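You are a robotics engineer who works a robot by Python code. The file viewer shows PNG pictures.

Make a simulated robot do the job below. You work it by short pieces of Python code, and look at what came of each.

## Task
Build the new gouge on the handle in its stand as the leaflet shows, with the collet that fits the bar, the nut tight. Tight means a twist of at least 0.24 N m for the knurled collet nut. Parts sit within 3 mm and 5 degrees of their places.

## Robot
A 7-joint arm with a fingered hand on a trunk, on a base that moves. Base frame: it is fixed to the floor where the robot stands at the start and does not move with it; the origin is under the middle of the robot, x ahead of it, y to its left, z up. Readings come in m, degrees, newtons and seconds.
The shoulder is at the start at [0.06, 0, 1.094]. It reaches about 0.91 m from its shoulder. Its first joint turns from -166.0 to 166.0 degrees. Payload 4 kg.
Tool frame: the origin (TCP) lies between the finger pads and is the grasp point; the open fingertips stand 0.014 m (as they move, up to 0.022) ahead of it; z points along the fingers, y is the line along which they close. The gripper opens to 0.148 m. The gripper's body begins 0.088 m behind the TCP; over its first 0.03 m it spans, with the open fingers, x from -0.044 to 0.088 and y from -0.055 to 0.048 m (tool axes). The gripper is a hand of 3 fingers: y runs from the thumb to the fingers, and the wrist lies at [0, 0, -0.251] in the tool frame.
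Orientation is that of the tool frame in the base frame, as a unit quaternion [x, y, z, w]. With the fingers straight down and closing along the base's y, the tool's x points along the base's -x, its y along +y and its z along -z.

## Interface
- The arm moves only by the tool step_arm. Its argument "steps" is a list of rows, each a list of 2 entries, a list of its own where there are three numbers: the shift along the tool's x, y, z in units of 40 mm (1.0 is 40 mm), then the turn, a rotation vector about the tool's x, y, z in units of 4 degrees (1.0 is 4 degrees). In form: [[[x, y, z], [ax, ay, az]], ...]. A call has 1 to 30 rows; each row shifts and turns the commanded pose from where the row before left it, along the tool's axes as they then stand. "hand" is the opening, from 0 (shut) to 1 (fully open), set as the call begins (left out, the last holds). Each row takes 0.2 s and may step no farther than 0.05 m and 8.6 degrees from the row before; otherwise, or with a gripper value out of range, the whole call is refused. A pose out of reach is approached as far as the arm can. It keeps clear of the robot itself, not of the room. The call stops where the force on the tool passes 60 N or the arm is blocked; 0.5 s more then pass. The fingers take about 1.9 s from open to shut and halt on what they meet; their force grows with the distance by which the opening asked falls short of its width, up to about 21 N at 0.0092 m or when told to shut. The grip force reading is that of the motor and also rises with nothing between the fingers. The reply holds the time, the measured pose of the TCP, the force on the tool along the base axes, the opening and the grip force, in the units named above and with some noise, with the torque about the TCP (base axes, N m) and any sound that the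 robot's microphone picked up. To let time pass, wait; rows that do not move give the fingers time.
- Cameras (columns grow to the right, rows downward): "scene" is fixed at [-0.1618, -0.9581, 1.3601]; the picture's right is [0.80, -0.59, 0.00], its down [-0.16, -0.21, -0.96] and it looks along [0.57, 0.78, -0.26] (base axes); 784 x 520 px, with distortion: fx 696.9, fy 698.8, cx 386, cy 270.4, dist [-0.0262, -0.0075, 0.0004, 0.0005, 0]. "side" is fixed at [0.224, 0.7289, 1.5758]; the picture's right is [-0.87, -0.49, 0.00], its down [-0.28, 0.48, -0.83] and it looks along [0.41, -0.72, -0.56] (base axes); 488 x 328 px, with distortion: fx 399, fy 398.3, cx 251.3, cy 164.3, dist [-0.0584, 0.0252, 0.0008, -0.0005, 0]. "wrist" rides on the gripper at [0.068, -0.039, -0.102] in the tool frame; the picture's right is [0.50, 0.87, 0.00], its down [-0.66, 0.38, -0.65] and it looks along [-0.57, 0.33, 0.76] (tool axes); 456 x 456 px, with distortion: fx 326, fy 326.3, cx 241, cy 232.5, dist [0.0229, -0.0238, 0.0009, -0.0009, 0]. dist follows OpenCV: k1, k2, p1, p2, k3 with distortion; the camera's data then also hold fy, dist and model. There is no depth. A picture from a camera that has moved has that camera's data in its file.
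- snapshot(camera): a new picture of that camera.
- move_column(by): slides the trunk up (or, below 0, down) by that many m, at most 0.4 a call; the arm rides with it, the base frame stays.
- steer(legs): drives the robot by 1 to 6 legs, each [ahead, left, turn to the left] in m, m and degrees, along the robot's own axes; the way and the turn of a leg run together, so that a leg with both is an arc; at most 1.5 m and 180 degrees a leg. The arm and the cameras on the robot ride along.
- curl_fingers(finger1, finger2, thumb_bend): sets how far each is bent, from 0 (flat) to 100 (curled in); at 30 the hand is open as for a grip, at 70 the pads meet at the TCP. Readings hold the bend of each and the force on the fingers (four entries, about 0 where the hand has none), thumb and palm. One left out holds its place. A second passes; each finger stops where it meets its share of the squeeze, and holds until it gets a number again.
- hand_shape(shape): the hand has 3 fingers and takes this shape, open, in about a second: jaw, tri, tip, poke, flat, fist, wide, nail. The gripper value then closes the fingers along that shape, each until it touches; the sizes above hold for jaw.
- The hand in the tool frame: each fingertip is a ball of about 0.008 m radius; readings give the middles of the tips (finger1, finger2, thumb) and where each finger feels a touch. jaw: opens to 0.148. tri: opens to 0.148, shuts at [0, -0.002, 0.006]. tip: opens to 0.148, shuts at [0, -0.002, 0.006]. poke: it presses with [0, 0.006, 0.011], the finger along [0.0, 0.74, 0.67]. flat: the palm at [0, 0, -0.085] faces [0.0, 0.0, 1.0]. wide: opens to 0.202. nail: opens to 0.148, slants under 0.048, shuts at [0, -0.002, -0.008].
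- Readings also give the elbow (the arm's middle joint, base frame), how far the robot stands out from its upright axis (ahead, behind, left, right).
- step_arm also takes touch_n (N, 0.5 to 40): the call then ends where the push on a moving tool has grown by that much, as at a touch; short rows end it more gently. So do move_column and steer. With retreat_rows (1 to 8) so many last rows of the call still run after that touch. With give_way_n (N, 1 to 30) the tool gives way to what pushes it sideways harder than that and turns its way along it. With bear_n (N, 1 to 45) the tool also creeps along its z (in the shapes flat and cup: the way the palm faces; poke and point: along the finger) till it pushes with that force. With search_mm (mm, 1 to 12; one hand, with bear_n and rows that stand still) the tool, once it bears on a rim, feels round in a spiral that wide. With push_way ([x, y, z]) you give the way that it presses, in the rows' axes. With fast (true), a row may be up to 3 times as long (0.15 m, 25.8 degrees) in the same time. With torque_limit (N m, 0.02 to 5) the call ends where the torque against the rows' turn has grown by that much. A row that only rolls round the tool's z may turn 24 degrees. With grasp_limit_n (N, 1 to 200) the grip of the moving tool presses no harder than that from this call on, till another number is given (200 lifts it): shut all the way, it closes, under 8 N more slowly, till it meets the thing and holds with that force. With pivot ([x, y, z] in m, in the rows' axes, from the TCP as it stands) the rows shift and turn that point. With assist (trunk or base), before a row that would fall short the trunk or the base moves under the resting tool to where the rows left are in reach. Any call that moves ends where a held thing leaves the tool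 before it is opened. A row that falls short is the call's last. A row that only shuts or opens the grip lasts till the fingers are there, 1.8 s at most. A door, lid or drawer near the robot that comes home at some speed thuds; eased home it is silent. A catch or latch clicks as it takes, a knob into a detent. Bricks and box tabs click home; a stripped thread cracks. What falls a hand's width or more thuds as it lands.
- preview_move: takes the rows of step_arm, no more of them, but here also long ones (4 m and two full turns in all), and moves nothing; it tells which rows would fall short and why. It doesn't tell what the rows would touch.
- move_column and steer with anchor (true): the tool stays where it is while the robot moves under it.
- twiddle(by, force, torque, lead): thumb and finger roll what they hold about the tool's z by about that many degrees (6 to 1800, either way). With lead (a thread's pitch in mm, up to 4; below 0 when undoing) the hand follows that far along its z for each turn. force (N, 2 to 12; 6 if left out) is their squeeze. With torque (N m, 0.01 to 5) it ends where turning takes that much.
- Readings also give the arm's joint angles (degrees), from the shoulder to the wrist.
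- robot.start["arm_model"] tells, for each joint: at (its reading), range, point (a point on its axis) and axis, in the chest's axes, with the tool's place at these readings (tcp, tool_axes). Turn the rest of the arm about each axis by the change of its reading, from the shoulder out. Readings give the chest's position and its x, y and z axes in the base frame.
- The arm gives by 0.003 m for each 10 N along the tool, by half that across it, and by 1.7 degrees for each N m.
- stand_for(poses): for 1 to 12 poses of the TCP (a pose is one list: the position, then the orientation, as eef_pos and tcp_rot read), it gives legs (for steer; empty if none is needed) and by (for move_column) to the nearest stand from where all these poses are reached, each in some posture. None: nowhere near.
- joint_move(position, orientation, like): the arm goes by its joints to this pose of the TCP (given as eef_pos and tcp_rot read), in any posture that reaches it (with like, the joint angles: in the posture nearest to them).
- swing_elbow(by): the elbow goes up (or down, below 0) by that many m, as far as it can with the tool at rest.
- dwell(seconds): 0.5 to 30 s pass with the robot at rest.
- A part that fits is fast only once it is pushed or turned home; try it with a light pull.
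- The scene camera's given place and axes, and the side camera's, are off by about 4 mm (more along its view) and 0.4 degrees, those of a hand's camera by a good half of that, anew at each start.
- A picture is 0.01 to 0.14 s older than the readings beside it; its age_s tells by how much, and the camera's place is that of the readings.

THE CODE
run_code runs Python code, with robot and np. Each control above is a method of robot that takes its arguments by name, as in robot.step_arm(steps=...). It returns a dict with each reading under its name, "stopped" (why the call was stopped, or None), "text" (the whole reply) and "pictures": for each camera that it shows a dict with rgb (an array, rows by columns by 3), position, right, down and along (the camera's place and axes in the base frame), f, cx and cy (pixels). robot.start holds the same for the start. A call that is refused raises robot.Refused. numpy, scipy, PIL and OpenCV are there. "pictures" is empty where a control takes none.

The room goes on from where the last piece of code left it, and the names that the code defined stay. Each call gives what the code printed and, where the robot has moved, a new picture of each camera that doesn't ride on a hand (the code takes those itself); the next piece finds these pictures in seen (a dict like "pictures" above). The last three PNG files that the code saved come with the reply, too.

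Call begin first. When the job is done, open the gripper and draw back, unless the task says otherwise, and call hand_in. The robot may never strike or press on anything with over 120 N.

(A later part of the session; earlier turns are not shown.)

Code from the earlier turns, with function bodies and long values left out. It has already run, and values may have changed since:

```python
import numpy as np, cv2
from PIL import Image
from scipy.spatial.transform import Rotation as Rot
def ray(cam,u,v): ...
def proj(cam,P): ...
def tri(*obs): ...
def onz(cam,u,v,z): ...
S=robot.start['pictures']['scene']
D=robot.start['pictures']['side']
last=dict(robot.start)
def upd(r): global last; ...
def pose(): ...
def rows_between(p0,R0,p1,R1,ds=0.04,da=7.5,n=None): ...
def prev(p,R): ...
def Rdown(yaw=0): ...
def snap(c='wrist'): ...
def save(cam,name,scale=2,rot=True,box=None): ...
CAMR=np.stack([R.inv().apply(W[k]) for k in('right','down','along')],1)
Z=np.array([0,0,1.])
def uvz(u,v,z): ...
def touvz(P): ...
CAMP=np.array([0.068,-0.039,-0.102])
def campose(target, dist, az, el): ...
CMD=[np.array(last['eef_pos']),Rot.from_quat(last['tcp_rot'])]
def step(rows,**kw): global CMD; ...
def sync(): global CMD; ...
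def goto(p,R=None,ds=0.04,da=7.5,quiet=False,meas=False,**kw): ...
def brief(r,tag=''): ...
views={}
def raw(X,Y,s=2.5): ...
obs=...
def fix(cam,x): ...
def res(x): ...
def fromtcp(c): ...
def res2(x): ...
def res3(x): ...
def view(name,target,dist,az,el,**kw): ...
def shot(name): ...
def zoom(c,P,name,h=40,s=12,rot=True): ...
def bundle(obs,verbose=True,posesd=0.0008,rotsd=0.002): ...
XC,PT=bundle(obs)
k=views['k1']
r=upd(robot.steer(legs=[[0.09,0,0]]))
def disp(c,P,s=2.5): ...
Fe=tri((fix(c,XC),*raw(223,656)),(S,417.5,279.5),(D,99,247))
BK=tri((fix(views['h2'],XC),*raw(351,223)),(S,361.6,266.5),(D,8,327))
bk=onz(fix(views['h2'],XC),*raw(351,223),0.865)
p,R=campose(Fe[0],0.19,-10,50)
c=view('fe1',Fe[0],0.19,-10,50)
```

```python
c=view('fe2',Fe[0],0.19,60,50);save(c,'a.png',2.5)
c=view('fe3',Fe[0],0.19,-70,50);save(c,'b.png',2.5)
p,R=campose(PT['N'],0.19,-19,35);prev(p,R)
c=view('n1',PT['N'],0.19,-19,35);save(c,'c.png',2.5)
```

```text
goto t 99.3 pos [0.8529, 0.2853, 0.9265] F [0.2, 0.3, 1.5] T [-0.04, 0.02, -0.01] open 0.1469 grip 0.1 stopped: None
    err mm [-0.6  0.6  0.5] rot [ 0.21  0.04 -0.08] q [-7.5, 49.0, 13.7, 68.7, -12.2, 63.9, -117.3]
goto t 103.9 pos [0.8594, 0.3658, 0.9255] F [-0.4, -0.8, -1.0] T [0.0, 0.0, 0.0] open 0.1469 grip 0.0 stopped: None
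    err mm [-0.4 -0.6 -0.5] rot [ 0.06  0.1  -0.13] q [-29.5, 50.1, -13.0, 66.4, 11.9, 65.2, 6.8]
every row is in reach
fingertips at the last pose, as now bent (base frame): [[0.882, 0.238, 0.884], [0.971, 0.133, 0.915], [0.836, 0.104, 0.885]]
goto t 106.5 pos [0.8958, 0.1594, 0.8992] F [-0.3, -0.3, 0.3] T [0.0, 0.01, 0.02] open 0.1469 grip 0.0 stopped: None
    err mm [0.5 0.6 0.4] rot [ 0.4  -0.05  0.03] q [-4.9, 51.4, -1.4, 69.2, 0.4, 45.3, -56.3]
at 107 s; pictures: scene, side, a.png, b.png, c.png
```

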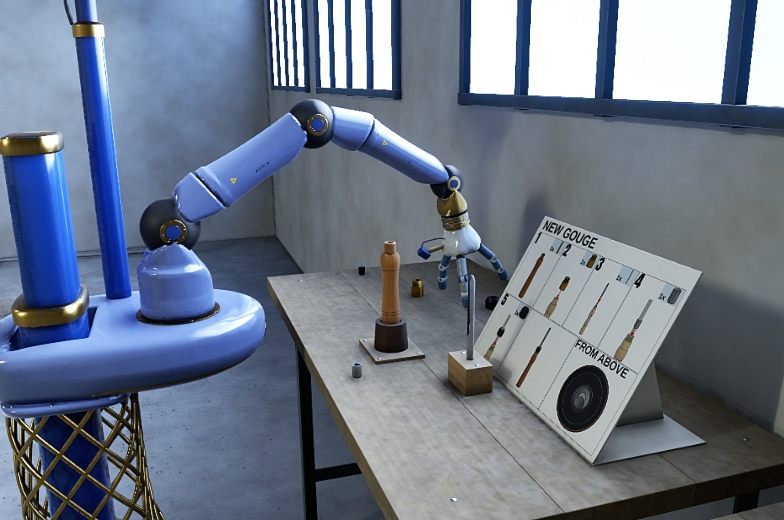

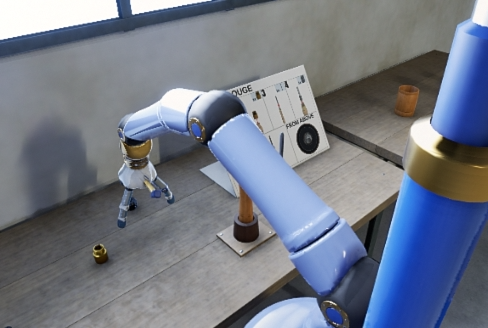

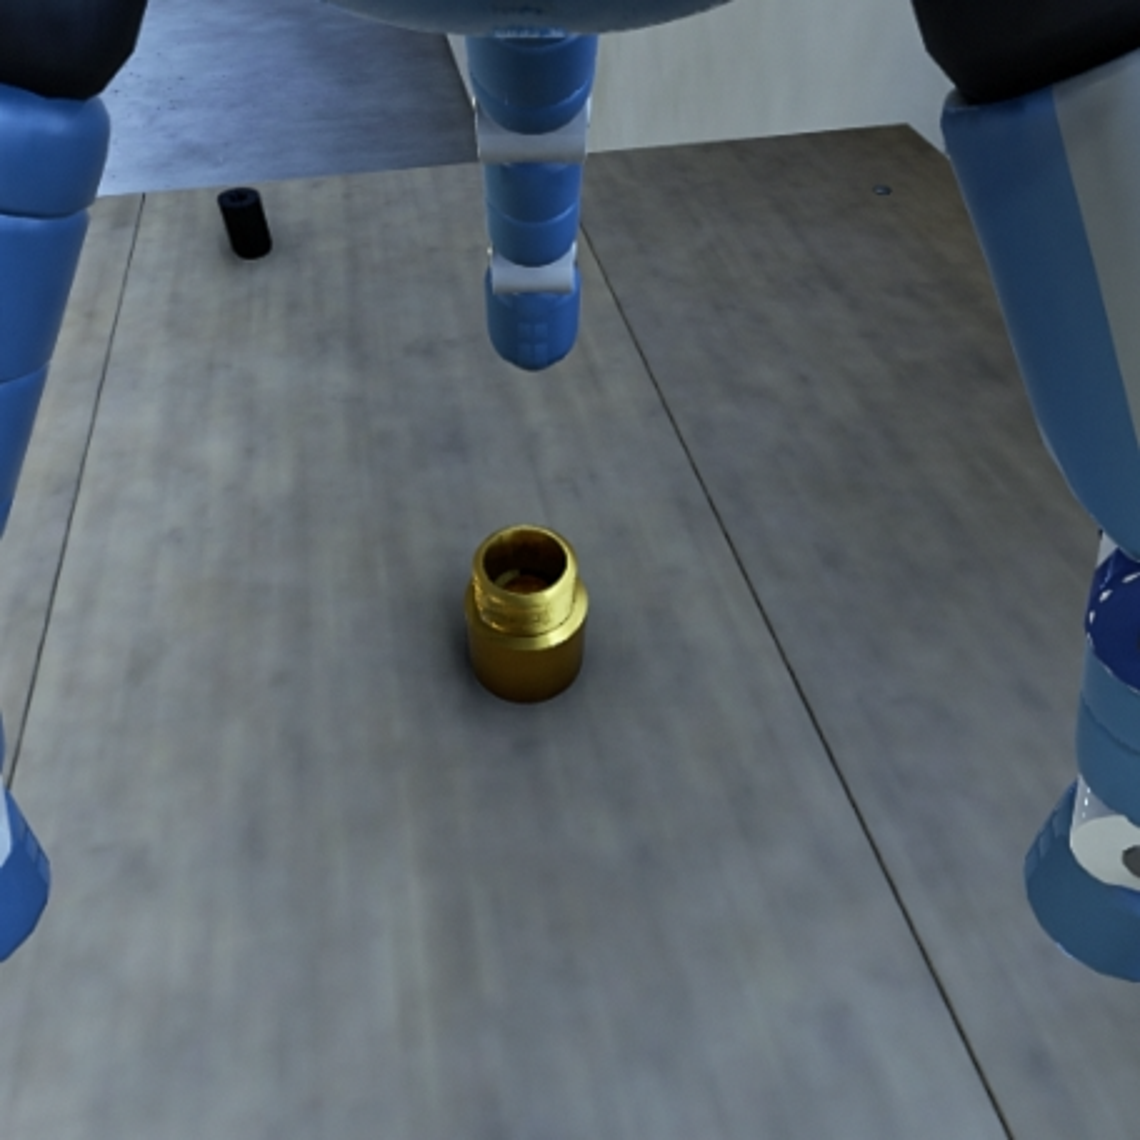

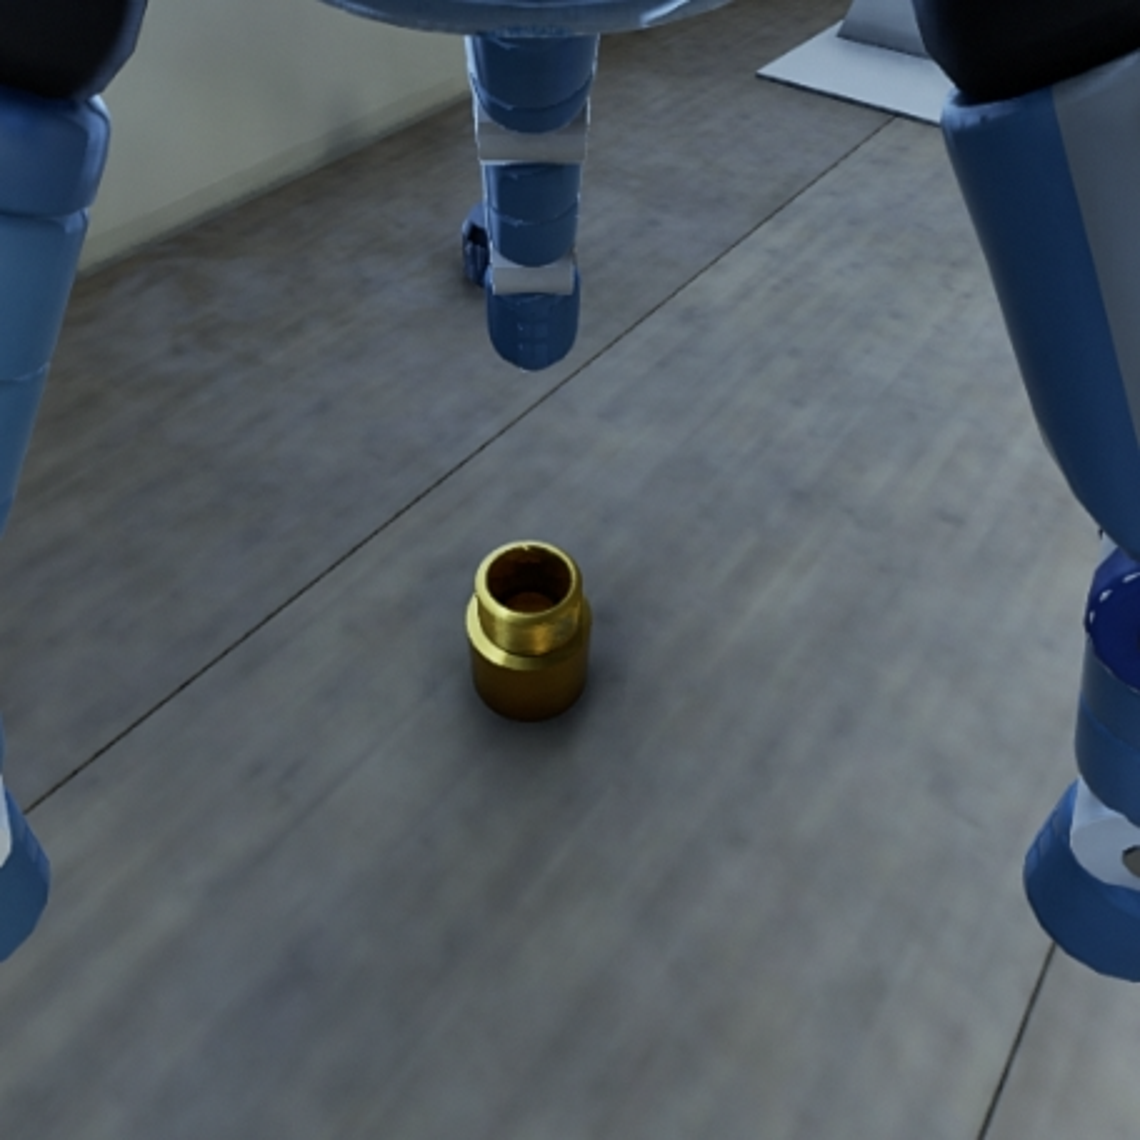

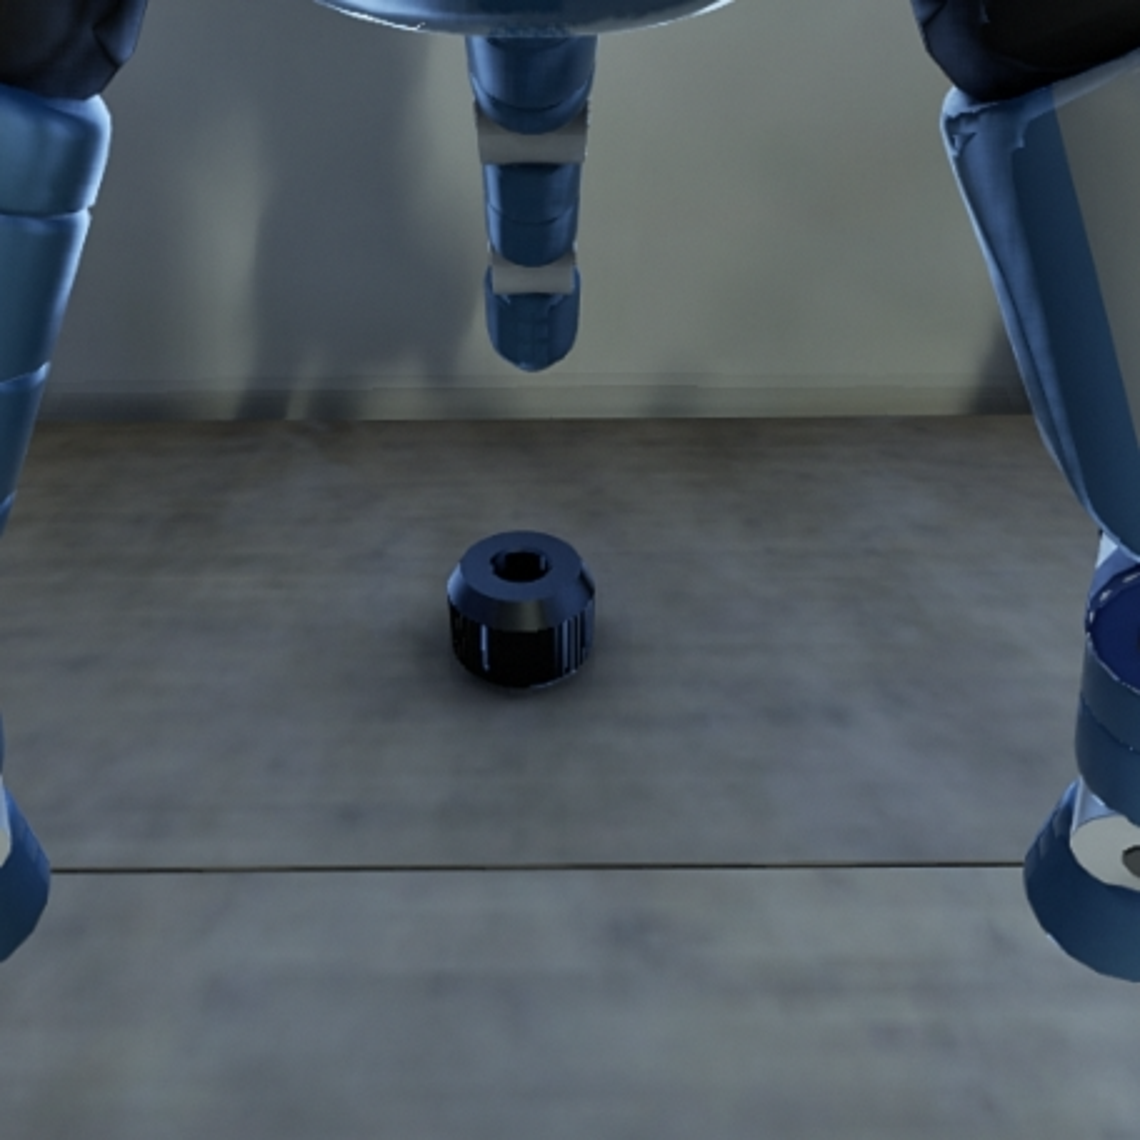

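```python
obs['m1']['G']=(223,656)
obs['fe1']=dict(G=(524,568));obs['fe2']=dict(G=(524,559.5));obs['fe3']=dict(G=(528,578));obs['n1']=dict(N=(520,565))
XC,PT=bundle(obs)
def circle(c0,r,n=48,axis=Z):
    axis=np.array(axis,float);axis/=np.linalg.norm(axis)
    e1=np.cross(axis,[1,0,0.3]);e1/=np.linalg.norm(e1);e2=np.cross(axis,e1)
    a=np.linspace(0,2*np.pi,n+1);return np.array(c0)+r*(np.outer(np.cos(a),e1)+np.outer(np.sin(a),e2))
def overlay(c,curves,P,h=50,s=8,wrist=True,gain=1.0,gamma=1.0):
    cf=fix(c,XC) if wrist else c
    u,v=np.round(proj(cf,P)[0]).astype(int)
    im=np.pad(c['rgb'],((200,200),(200,200),(0,0)))[v-h+200:v+h+200,u-h+200:u+h+200]
    im=(np.clip((im/255.*gain),0,1)**gamma*255).astype(np.uint8)
    im=cv2.resize(im,None,fx=s,fy=s,interpolation=cv2.INTER_CUBIC)
    for k,cv_ in enumerate(curves):
        q=(proj(cf,cv_)-[u-h,v-h]+0.5)*s-0.5
        cv2.polylines(im,[np.round(q*16).astype(np.int32)],False,[(255,0,0),(0,255,0),(255,255,0),(0,255,255),(255,0,255)][k%5],1,cv2.LINE_AA,4)
    return im[::-1,::-1] if wrist else im
def out(ims,name='a.png'): Image.fromarray(np.hstack(ims)).save(name)
G=PT['G'];N=PT['N']
ZT=0.842
fer=lambda G:[circle(G,0.0095),circle(G-Z*0.001,0.012),circle(G-Z*0.016,0.015),circle([G[0],G[1],ZT],0.015)]
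out([overlay(views[v],fer(G),G-Z*0.015,h=45,s=6) for v in('fe1','fe2','fe3')],'a.png')
nut=lambda N:[circle(N,0.0068),circle(N,0.014),circle(N-Z*0.006,0.0175),circle([N[0],N[1],ZT],0.0175)]
out([overlay(views['n1'],nut(N),N-Z*0.01,h=45,s=8,gamma=0.6),overlay(views['n1'],[],N-Z*0.01,h=45,s=8,gamma=0.5)],'b.png')
H=PT['H']
han=lambda H:[circle(H,0.0068),circle(H-Z*0.001,0.0113),circle(H-Z*0.022,0.0113),circle(H-Z*0.022,0.016)]
out([overlay(views[v],han(H),H-Z*0.01,h=45,s=6) for v in('h8','h1','h6')],'c.png')
```

```text
chi2 51.92197020007835 dof 80 [-0.05209839  0.22474636  0.69696771] [-0.21869314 -0.06593848  0.23226072] [0.38544777 1.13325708 1.25589257 1.5243979  1.46724766 1.46907682]
A [0.586  0.1401 0.8489] [0.5073 0.325  0.8489] [0.4 0.4 1.8]
B [0.5534 0.0455 0.8484] [0.5076 0.225  0.8484] [0.4 0.4 1.8]
C [0.6614 0.1136 0.8482] [0.5872 0.3248 0.8482] [0.5 0.4 1.9]
D [0.6286 0.0193 0.849 ] [0.5873 0.2249 0.849 ] [0.4 0.4 1.8]
E [ 0.627  -0.107   0.8904] [0.6273 0.1051 0.8904] [0.6 0.7 1.8]
F [ 0.6073 -0.164   0.8904] [0.6274 0.0449 0.8904] [0.7 0.9 1.9]
G [0.8742 0.3269 0.8795] [0.7181 0.5962 0.8795] [0.7 0.6 1.9]
H [0.6072 0.0796 1.0601] [0.5472 0.2748 1.0601] [0.4 0.3 1.6]
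K [0.4826 0.0174 0.8642] [0.45   0.1751 0.8642] [0.5 0.5 1.8]
N [0.9504 0.141  0.8663] [0.8512 0.4457 0.8663] [1.7 0.7 2.2]
[[ 0.5  0.3 -0.1  0.8  1.3  2.2]
 [ 0.5 -0.2  1.1  0.   0.1  1.1]
 [-0.5  0.2 -0.4  0.1  1.9  0.7]
 [-0.2  0.6 -0.5 -0.8 -1.2 -1.3]
 [ 0.4  0.3 -0.7  1.4 -1.2  0.2]
 [-0.4 -0.3  0.1  0.7 -0.6 -1.5]
 [-0.8 -0.2 -0.3 -0.6  0.3 -0.8]
 [-0.1 -0.1 -0.2  0.3 -0.6  0. ]
 [-0.  -0.8  1.1 -2.5 -1.   0.4]
 [ 0.3 -0.7 -0.   0.8  0.4 -0. ]
 [ 0.2  0.1 -0.  -0.1  0.2  0. ]
 [-0.   0.   0.  -0.  -0.  -0. ]
 [ 0.1  1.   0.  -1.2  0.1  0. ]]
at 107 s; pictures: a.png, b.png, c.png
```

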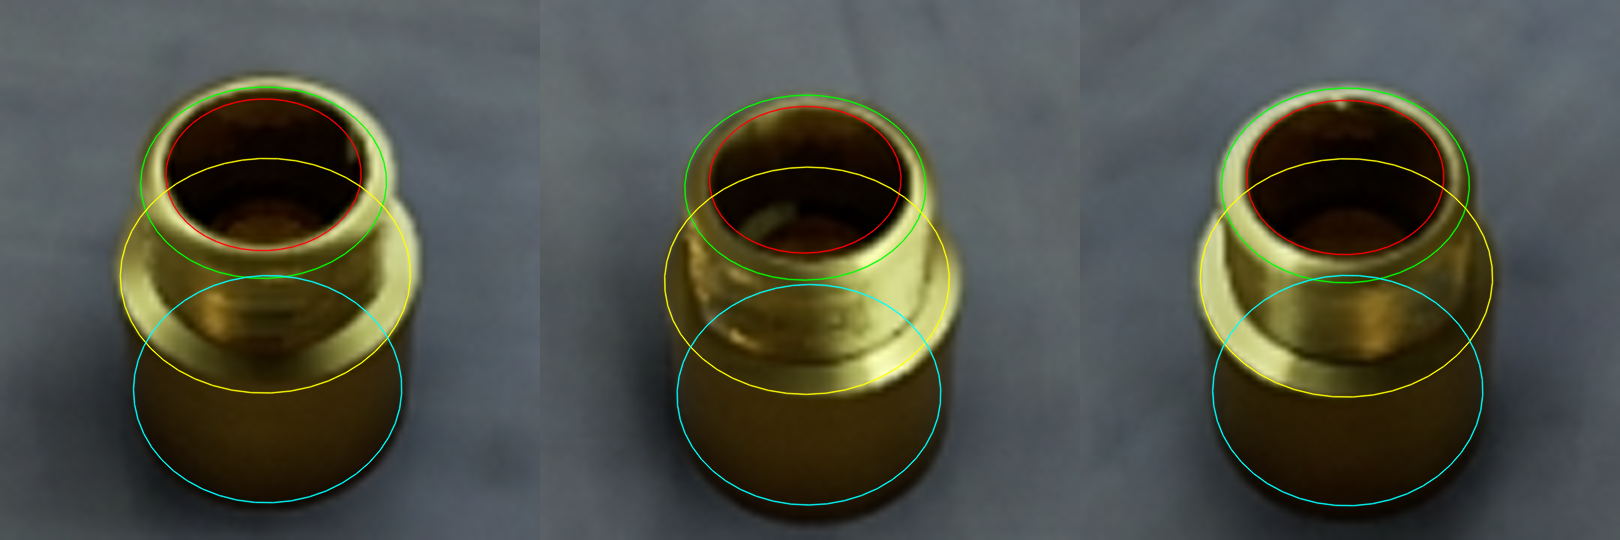

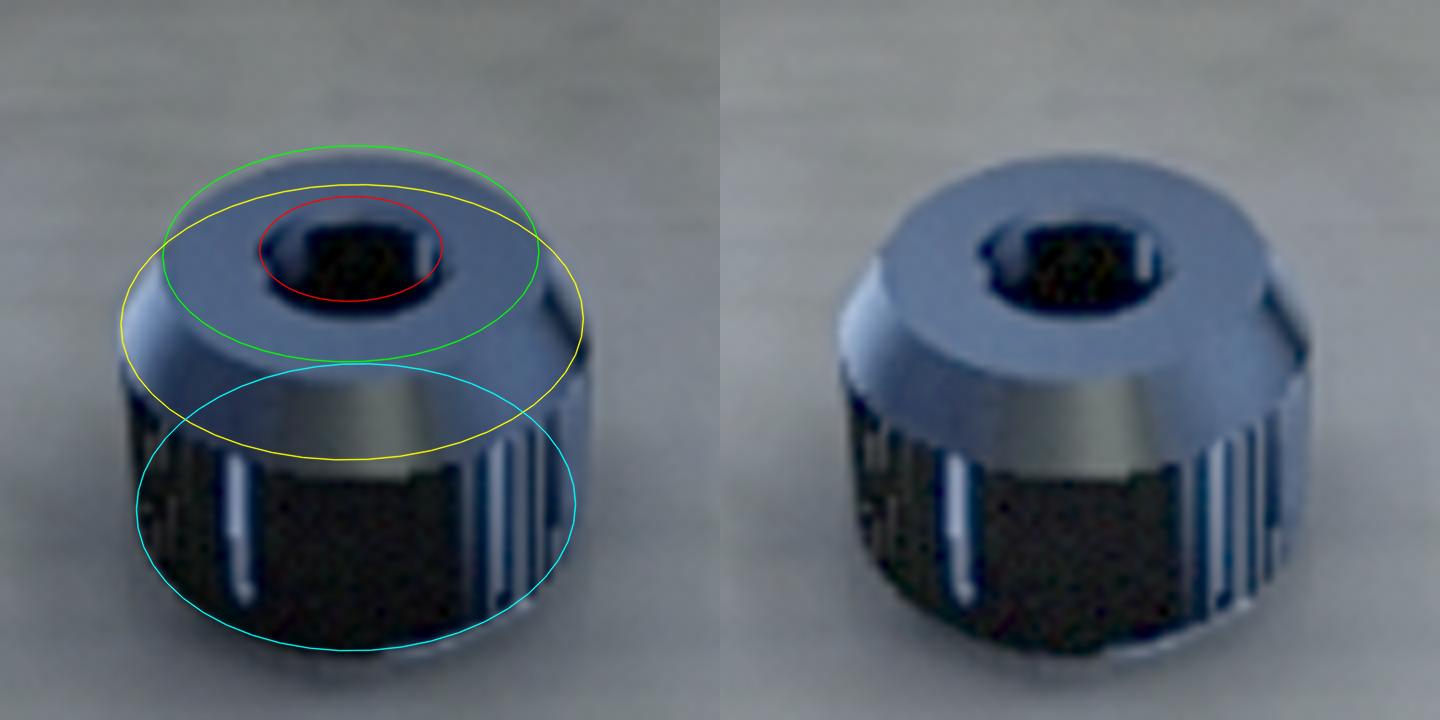

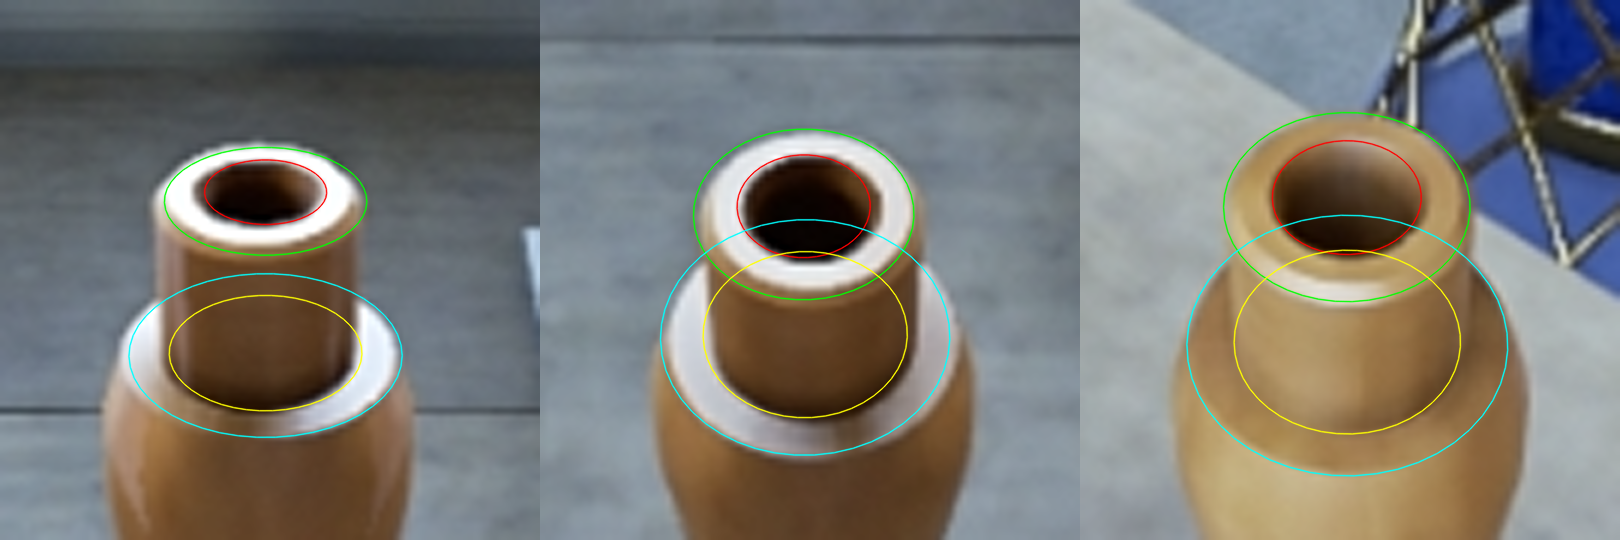

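```python
goto(CMD[0]+[-0.03,0,0.08],quiet=True)
RD=Rdown(-49.2)
goto([G[0],G[1],0.94],RD,hand=0.42)
step([[[0,0,0],[0,0,0]]]*3)
def tipsw(c=None):
    p,R=pose();return p+R.apply(np.array(last['fingertips']))
def toolpose_from_cam(c):
    cf=fix(c,XC);Rc=Rot.from_matrix(np.stack([cf['right'],cf['down'],cf['along']],1))
    R=Rc*Rot.from_matrix(CAMR).inv();return cf['position']-R.apply(CAMP),R
goto([G[0],G[1],0.90],RD)
c=shot('fe4');print(last['fingertips'],toolpose_from_cam(c)[0])
out([overlay(c,fer(G)+[circle(t,0.008,axis=c['along']) for t in tipsw()],G,h=130,s=4)])
```

```text
goto t 109.4 pos [0.8748, 0.3257, 0.9406] F [-0.3, 0.1, 0.0] T [0.02, 0.0, 0.05] open 0.0768 grip 0.0 stopped: None
    err mm [ 0.6 -1.2  0.6] rot [-0.05 -0.1  -0.19] q [-19.9, 50.9, -1.9, 61.1, 1.5, 67.8, -41.7]
goto t 111.0 pos [0.8733, 0.3259, 0.8994] F [-0.3, 1.0, -0.1] T [0.0, 0.03, 0.01] open 0.0635 grip 0.2 stopped: None
    err mm [-0.9 -1.  -0.6] rot [ 0.06 -0.15 -0.19] q [-19.7, 53.7, -1.6, 63.4, 1.4, 62.8, -41.7]
[[0.0337, 0.0206, 0.0061], [-0.0338, 0.0188, 0.0062], [-0.0002, -0.0397, 0.0062]] [0.87260817 0.32532501 0.8981645 ]
at 111 s; pictures: scene, side, a.png
```

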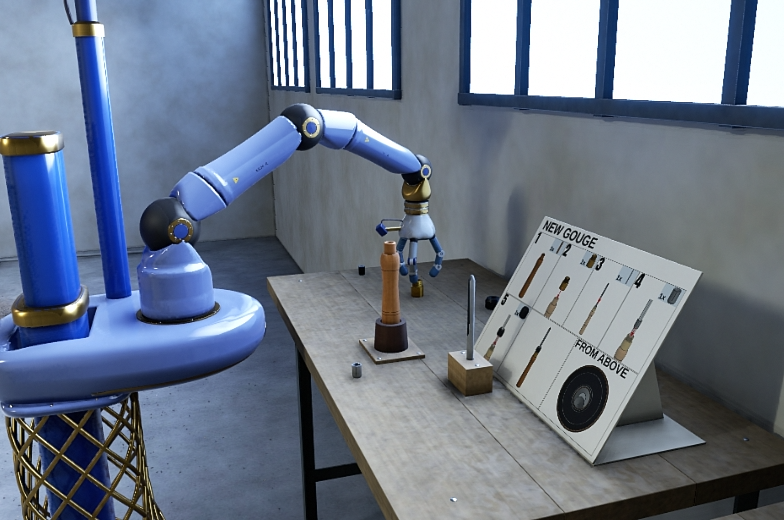

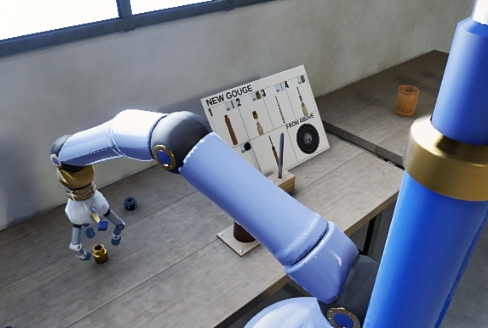

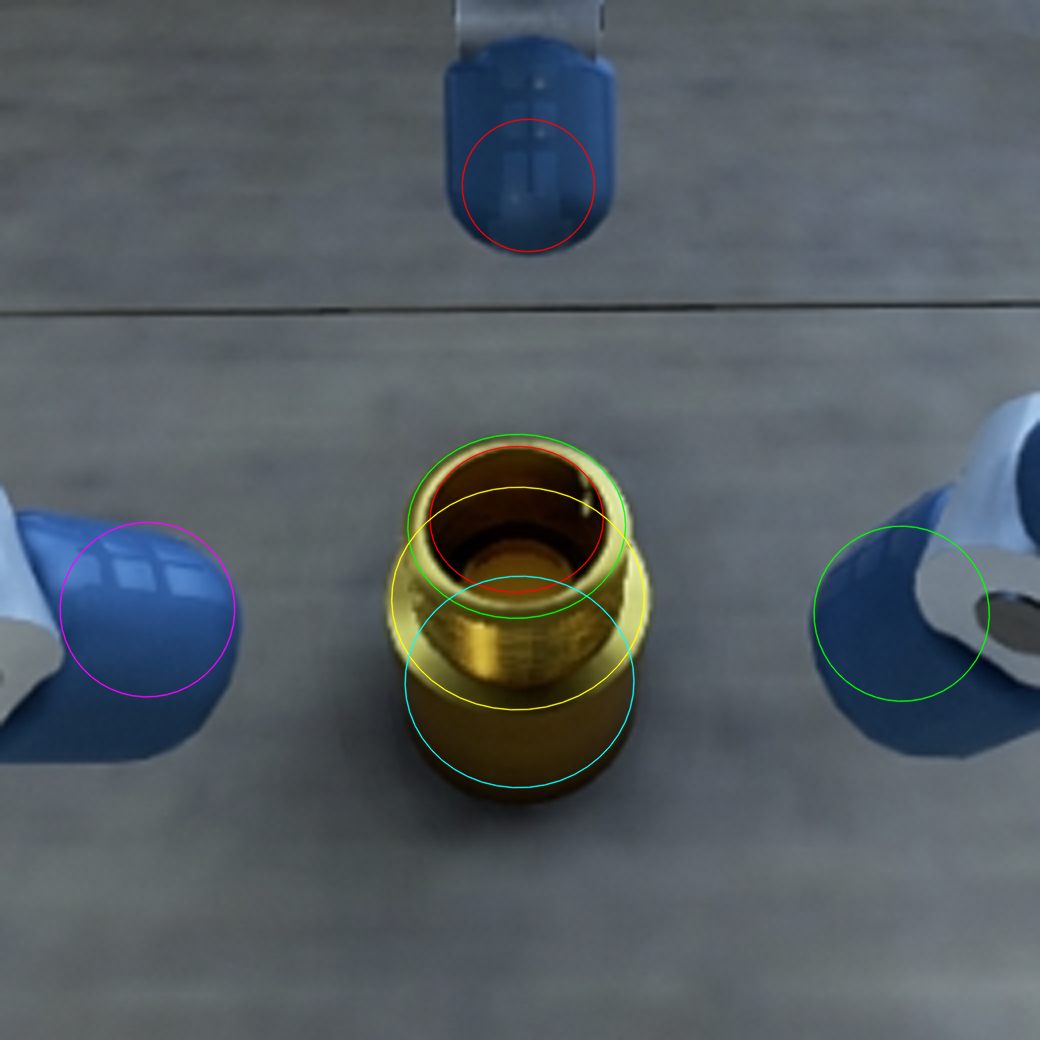

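```python
def fing(r=None):
    print('   tips',last['fingertips'],'ff',last['finger forces'],'bend',last['bend'])
ZERO=[[0,0,0],[0,0,0]]
goto([G[0]+0.0012,G[1]+0.0013,0.863],RD,ds=0.01,touch_n=4)
r=step([ZERO]*3,hand=0.0,grasp_limit_n=15);brief(r);fing();print(r['text'])
c=shot('fe5')
out([overlay(c,fer(G)+[circle(t,0.008,axis=c['along']) for t in tipsw()],G,h=130,s=4)])
```

```text
goto t 113.3 pos [0.8758, 0.327, 0.8626] F [1.1, -0.4, -0.1] T [-0.03, -0.01, 0.0] open 0.0635 grip 0.0 stopped: None
    err mm [ 0.4 -1.2 -0.4] rot [ 0.06 -0.15 -0.19] q [-19.7, 57.1, -1.4, 63.6, 1.4, 59.1, -41.6]
 t 115.8 pos [0.8756, 0.327, 0.8626] F [0.3, -0.1, 0.1] T [0.0, -0.01, 0.01] open 0.0289 grip 14.2 stopped: None
    mean force : [-0.08, -0.03, -0.18]
    touch : [[0.0143, 0.0091, 0.0051], [-0.0132, 0.0088, 0.0049], [0.0007, -0.0143, 0.0046]]
   tips [[0.0189, 0.0111, 0.0058], [-0.0174, 0.0097, 0.0045], [-0.0001, -0.0199, 0.0049]] ff [12.8, 11.9, 0.1, 0.0, 11.5, 0.0] bend [63.0, 64.0, 63.0]
time_s: 115.8
eef_pos: [0.8756, 0.327, 0.8626]
tcp_rot: [0.418, 0.909, 0.001, 0.001]
ft_force: [0.3, -0.1, 0.1]
mean force: [-0.08, -0.03, -0.18]
wrist_torque: [0.0, -0.01, 0.01]
opening: 0.0289
finger_force: 14.2
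shape: jaw
bend: [63.0, 64.0, 63.0]
finger forces: [12.8, 11.9, 0.1, 0.0, 11.5, 0.0]
fingertips: [[0.0189, 0.0111, 0.0058], [-0.0174, 0.0097, 0.0045], [-0.0001, -0.0199, 0.0049]]
touch: [[0.0143, 0.0091, 0.0051], [-0.0132, 0.0088, 0.0049], [0.0007, -0.0143, 0.0046]]
joint angles: [-19.7, 57.0, -1.4, 63.7, 1.4, 59.1, -41.6]
elbow: [0.5809, 0.331, 1.2456]
joints allow a turn about the tool's z of: [240.0, -150.0]
trunk travel left (down, up): [-0.529, 0.061]
robot x, y, heading: [0.2164, 0.3507, -19.3]
stands out: [0.69, 0.334, 0.328, 0.328]
chest position: [0.2202, 0.351, 1.0946]
chest axes: [[0.9433, -0.3321, -0.0002], [0.3321, 0.9433, -0.0002], [0.0002, 0.0001, 1.0]]
at 116 s; pictures: scene, side, a.png
```

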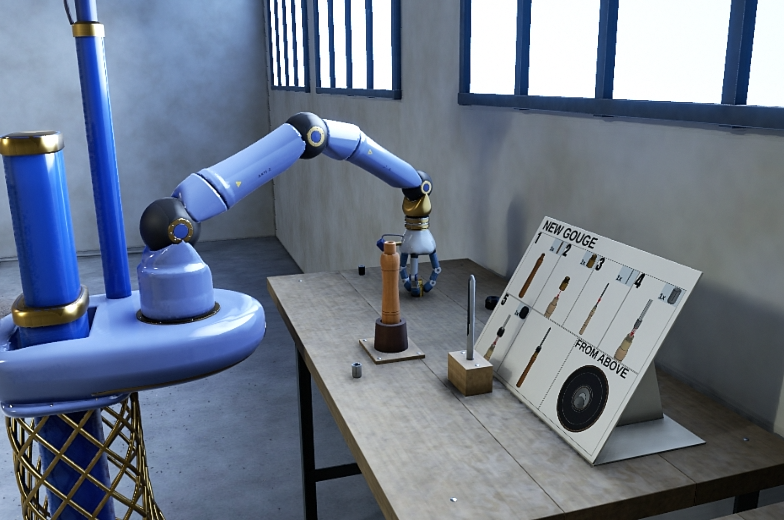

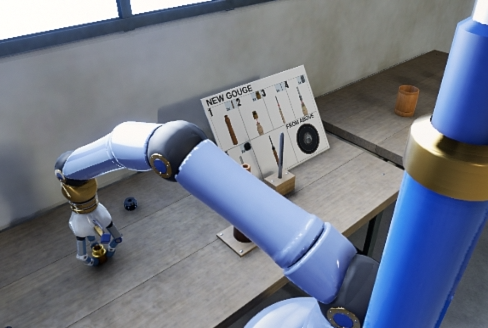

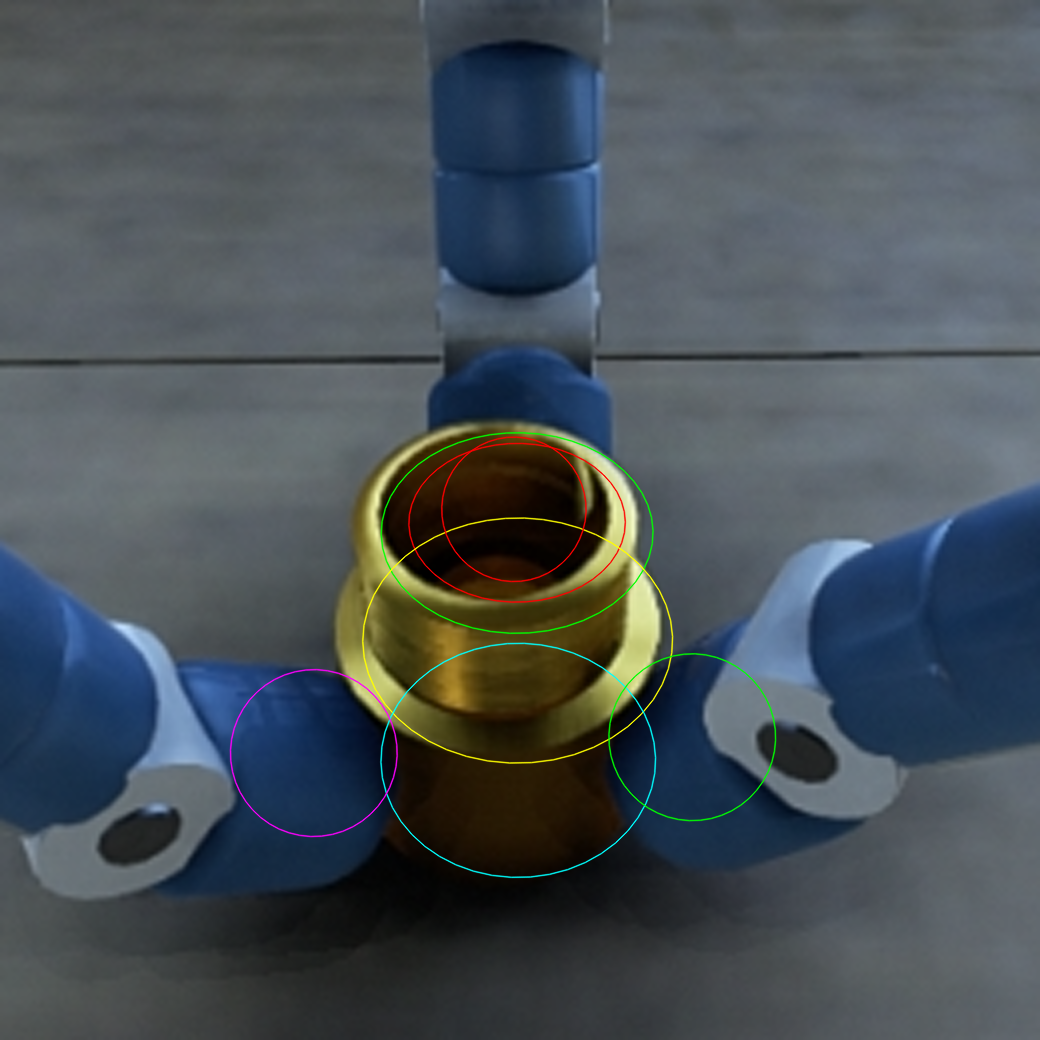

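```python
goto(CMD[0]+[0,0,0.03],ds=0.008,quiet=True)
c=shot('fe6');brief(last);fing()
goto([G[0]-0.05,G[1],1.12],ds=0.03,quiet=True)
goto([H[0],H[1],1.12],ds=0.03)
goto([H[0],H[1],1.094],ds=0.01)
c=shot('fe7');fing()
pc,Rc=toolpose_from_cam(c);print(pc)
Gh=pc+Rc.apply([0.0006,0.001,-0.0175])
def ferm(top,ax=Z):
    ax=np.array(ax);return [circle(top,0.0097,axis=ax),circle(top-ax*0.001,0.0124,axis=ax),circle(top-ax*0.0155,0.0155,axis=ax),circle(top-ax*0.039,0.0155,axis=ax)]
out([overlay(c,ferm(Gh)+han(H),H+Z*0.025,h=110,s=5)],'a.png')
sc=snap('scene');sd=snap('side')
out([overlay(sc,[],H+Z*0.02,h=35,s=10,wrist=False),overlay(sd,[],H+Z*0.02,h=35,s=10,wrist=False)],'b.png')
```

```text
t 118.1 pos [0.8751, 0.3275, 0.8933] F [-0.1, -0.3, -0.7] T [0.01, 0.0, 0.01] open 0.0283 grip 15.4 stopped: None
    mean force : [-0.03, 0.19, -1.14]
    touch : [[0.0138, 0.0094, 0.0053], [-0.0128, 0.0097, 0.0062], [0.001, -0.0127, 0.0046]]
   tips [[0.0189, 0.0111, 0.0058], [-0.0182, 0.0109, 0.0051], [-0.0001, -0.0199, 0.0049]] ff [13.4, 12.6, 0.0, 0.0, 11.1, 0.0] bend [63.0, 64.0, 63.0]
goto t 122.8 pos [0.6059, 0.0804, 1.1223] F [0.5, -0.1, -1.0] T [0.0, 0.01, 0.02] open 0.028 grip 15.0 stopped: None
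    touch : [[0.0136, 0.0112, 0.0052], [-0.0137, 0.0097, 0.0053], [0.0009, -0.0124, 0.0053]]
    err mm [-1.3  0.8  2.3] rot [ 0.26 -0.25 -0.19] q [9.1, 9.9, -10.2, 95.3, 2.1, 74.8, -79.6]
goto t 123.9 pos [0.6062, 0.0794, 1.0939] F [0.1, -0.3, -1.0] T [0.0, -0.01, 0.02] open 0.0281 grip 15.4 stopped: None
    touch : [[0.0143, 0.0122, 0.0046], [-0.0129, 0.01, 0.0049], [0.0006, -0.0118, 0.005]]
    err mm [-1.  -0.2 -0.1] rot [ 0.16 -0.2  -0.19] q [9.2, 10.8, -10.1, 98.8, 2.2, 70.4, -79.8]
   tips [[0.0184, 0.0117, 0.0042], [-0.0177, 0.0122, 0.0044], [-0.0003, -0.018, 0.0045]] ff [15.3, 14.4, 0.0, 0.0, 9.5, 0.1] bend [62.0, 63.0, 63.0]
[0.60670125 0.07736264 1.09399691]
at 124 s; pictures: scene, side, a.png, b.png
```

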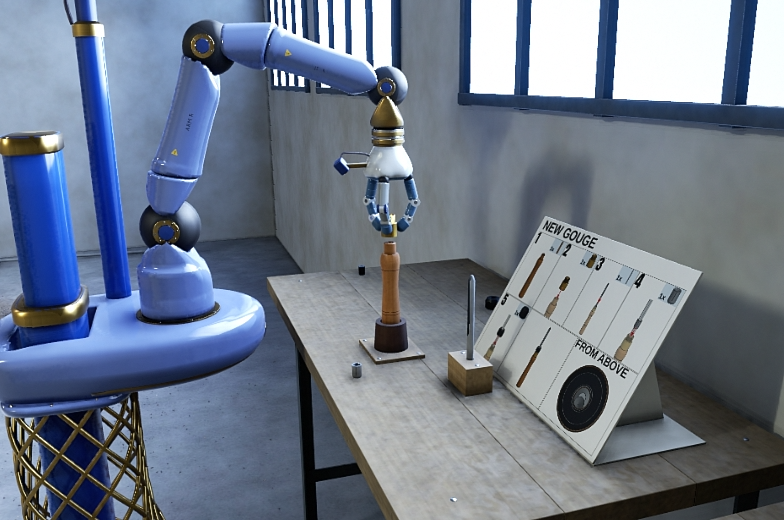

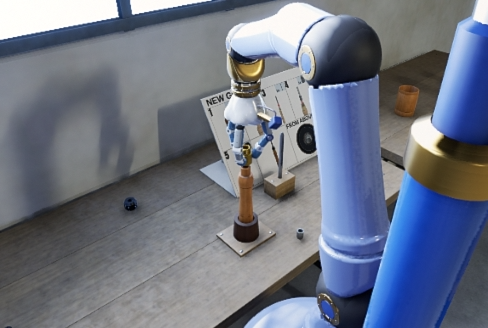

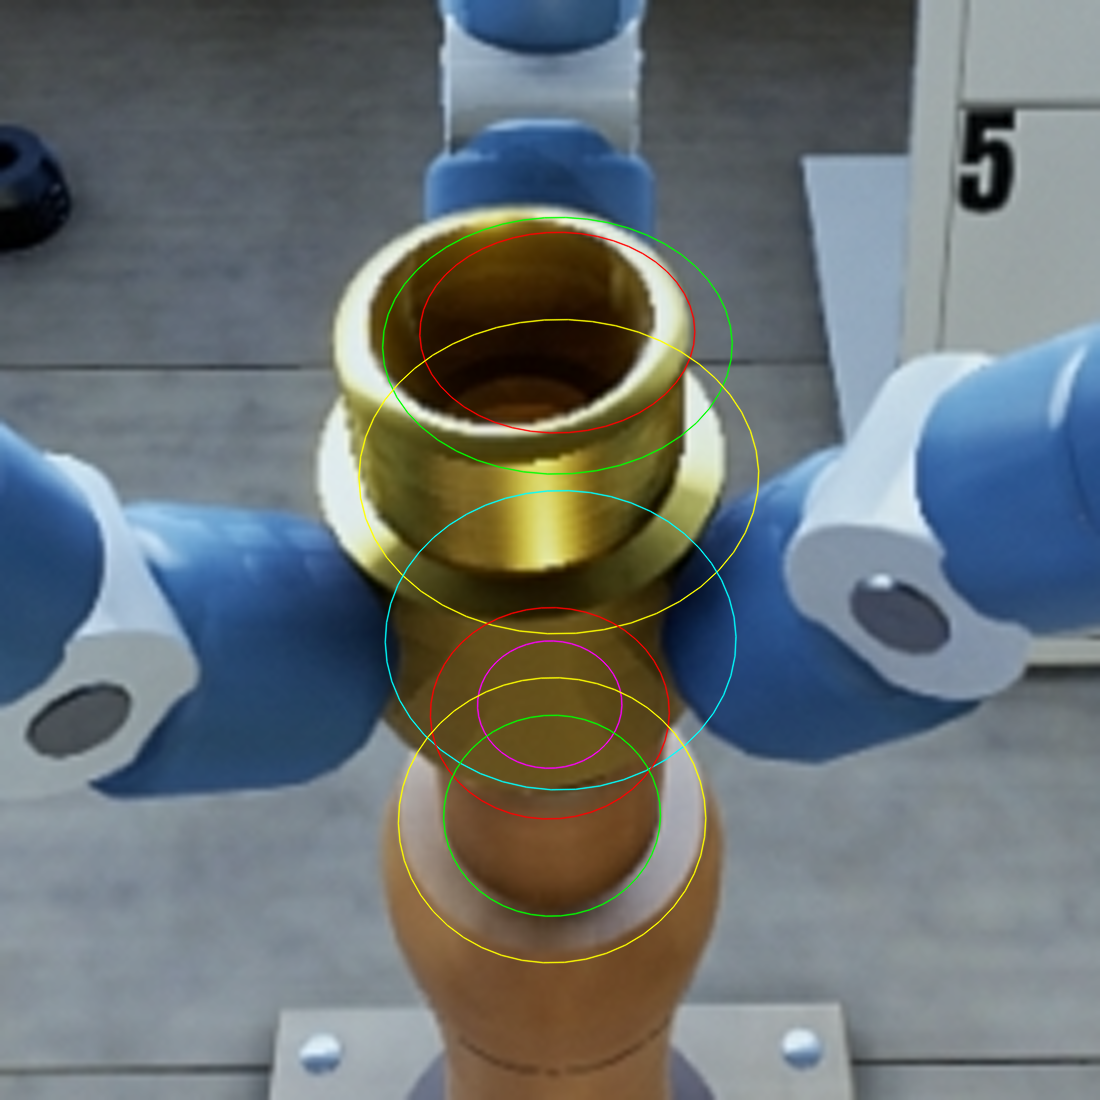

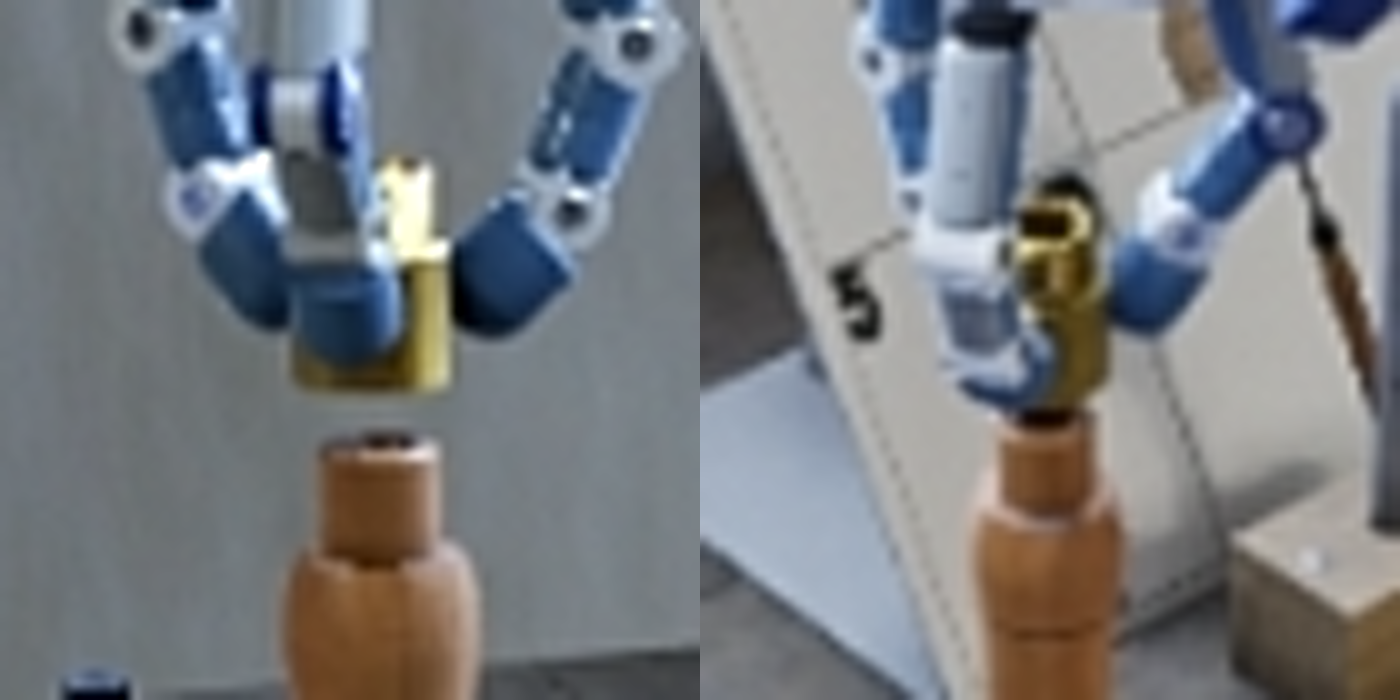

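```python
goto(CMD[0]+[0.0007,-0.0023,-0.008],ds=0.004)
c=shot('fe8');fing()
pc,Rc=toolpose_from_cam(c);print(pc)
out([overlay(c,ferm(np.array([H[0],H[1],pc[2]+0.018]))+han(H),H+Z*0.025,h=110,s=5)],'a.png')
def side2(P,h=35,s=10,name='b.png',n=4):
    ims=[]
    for cam in('scene','side'):
        cs=[snap(cam) for i in range(n)];c=dict(cs[0]);c['rgb']=np.mean([k['rgb'] for k in cs],0).astype(np.uint8)
        ims.append(overlay(c,[],P,h=h,s=s,wrist=False))
    out(ims,name)
side2(H+Z*0.01,h=25,s=14)
```

```text
goto t 125.4 pos [0.6063, 0.0767, 1.0859] F [0.1, -0.3, -1.5] T [-0.02, -0.01, 0.04] open 0.0281 grip 14.9 stopped: None
    touch : [[0.0126, 0.0117, 0.0047], [-0.0139, 0.0091, 0.0052], [0.0006, -0.0116, 0.0055]]
    err mm [-1.6 -0.6 -0.1] rot [ 0.16 -0.2  -0.19] q [9.4, 11.5, -10.2, 99.4, 2.3, 69.2, -80.2]
   tips [[0.0181, 0.0129, 0.0045], [-0.0182, 0.0119, 0.0049], [0.0002, -0.0179, 0.0051]] ff [14.5, 13.9, 0.0, 0.0, 9.1, 0.0] bend [63.0, 63.0, 63.0]
[0.60665903 0.07343186 1.08610028]
at 126 s; pictures: scene, side, a.png, b.png
```

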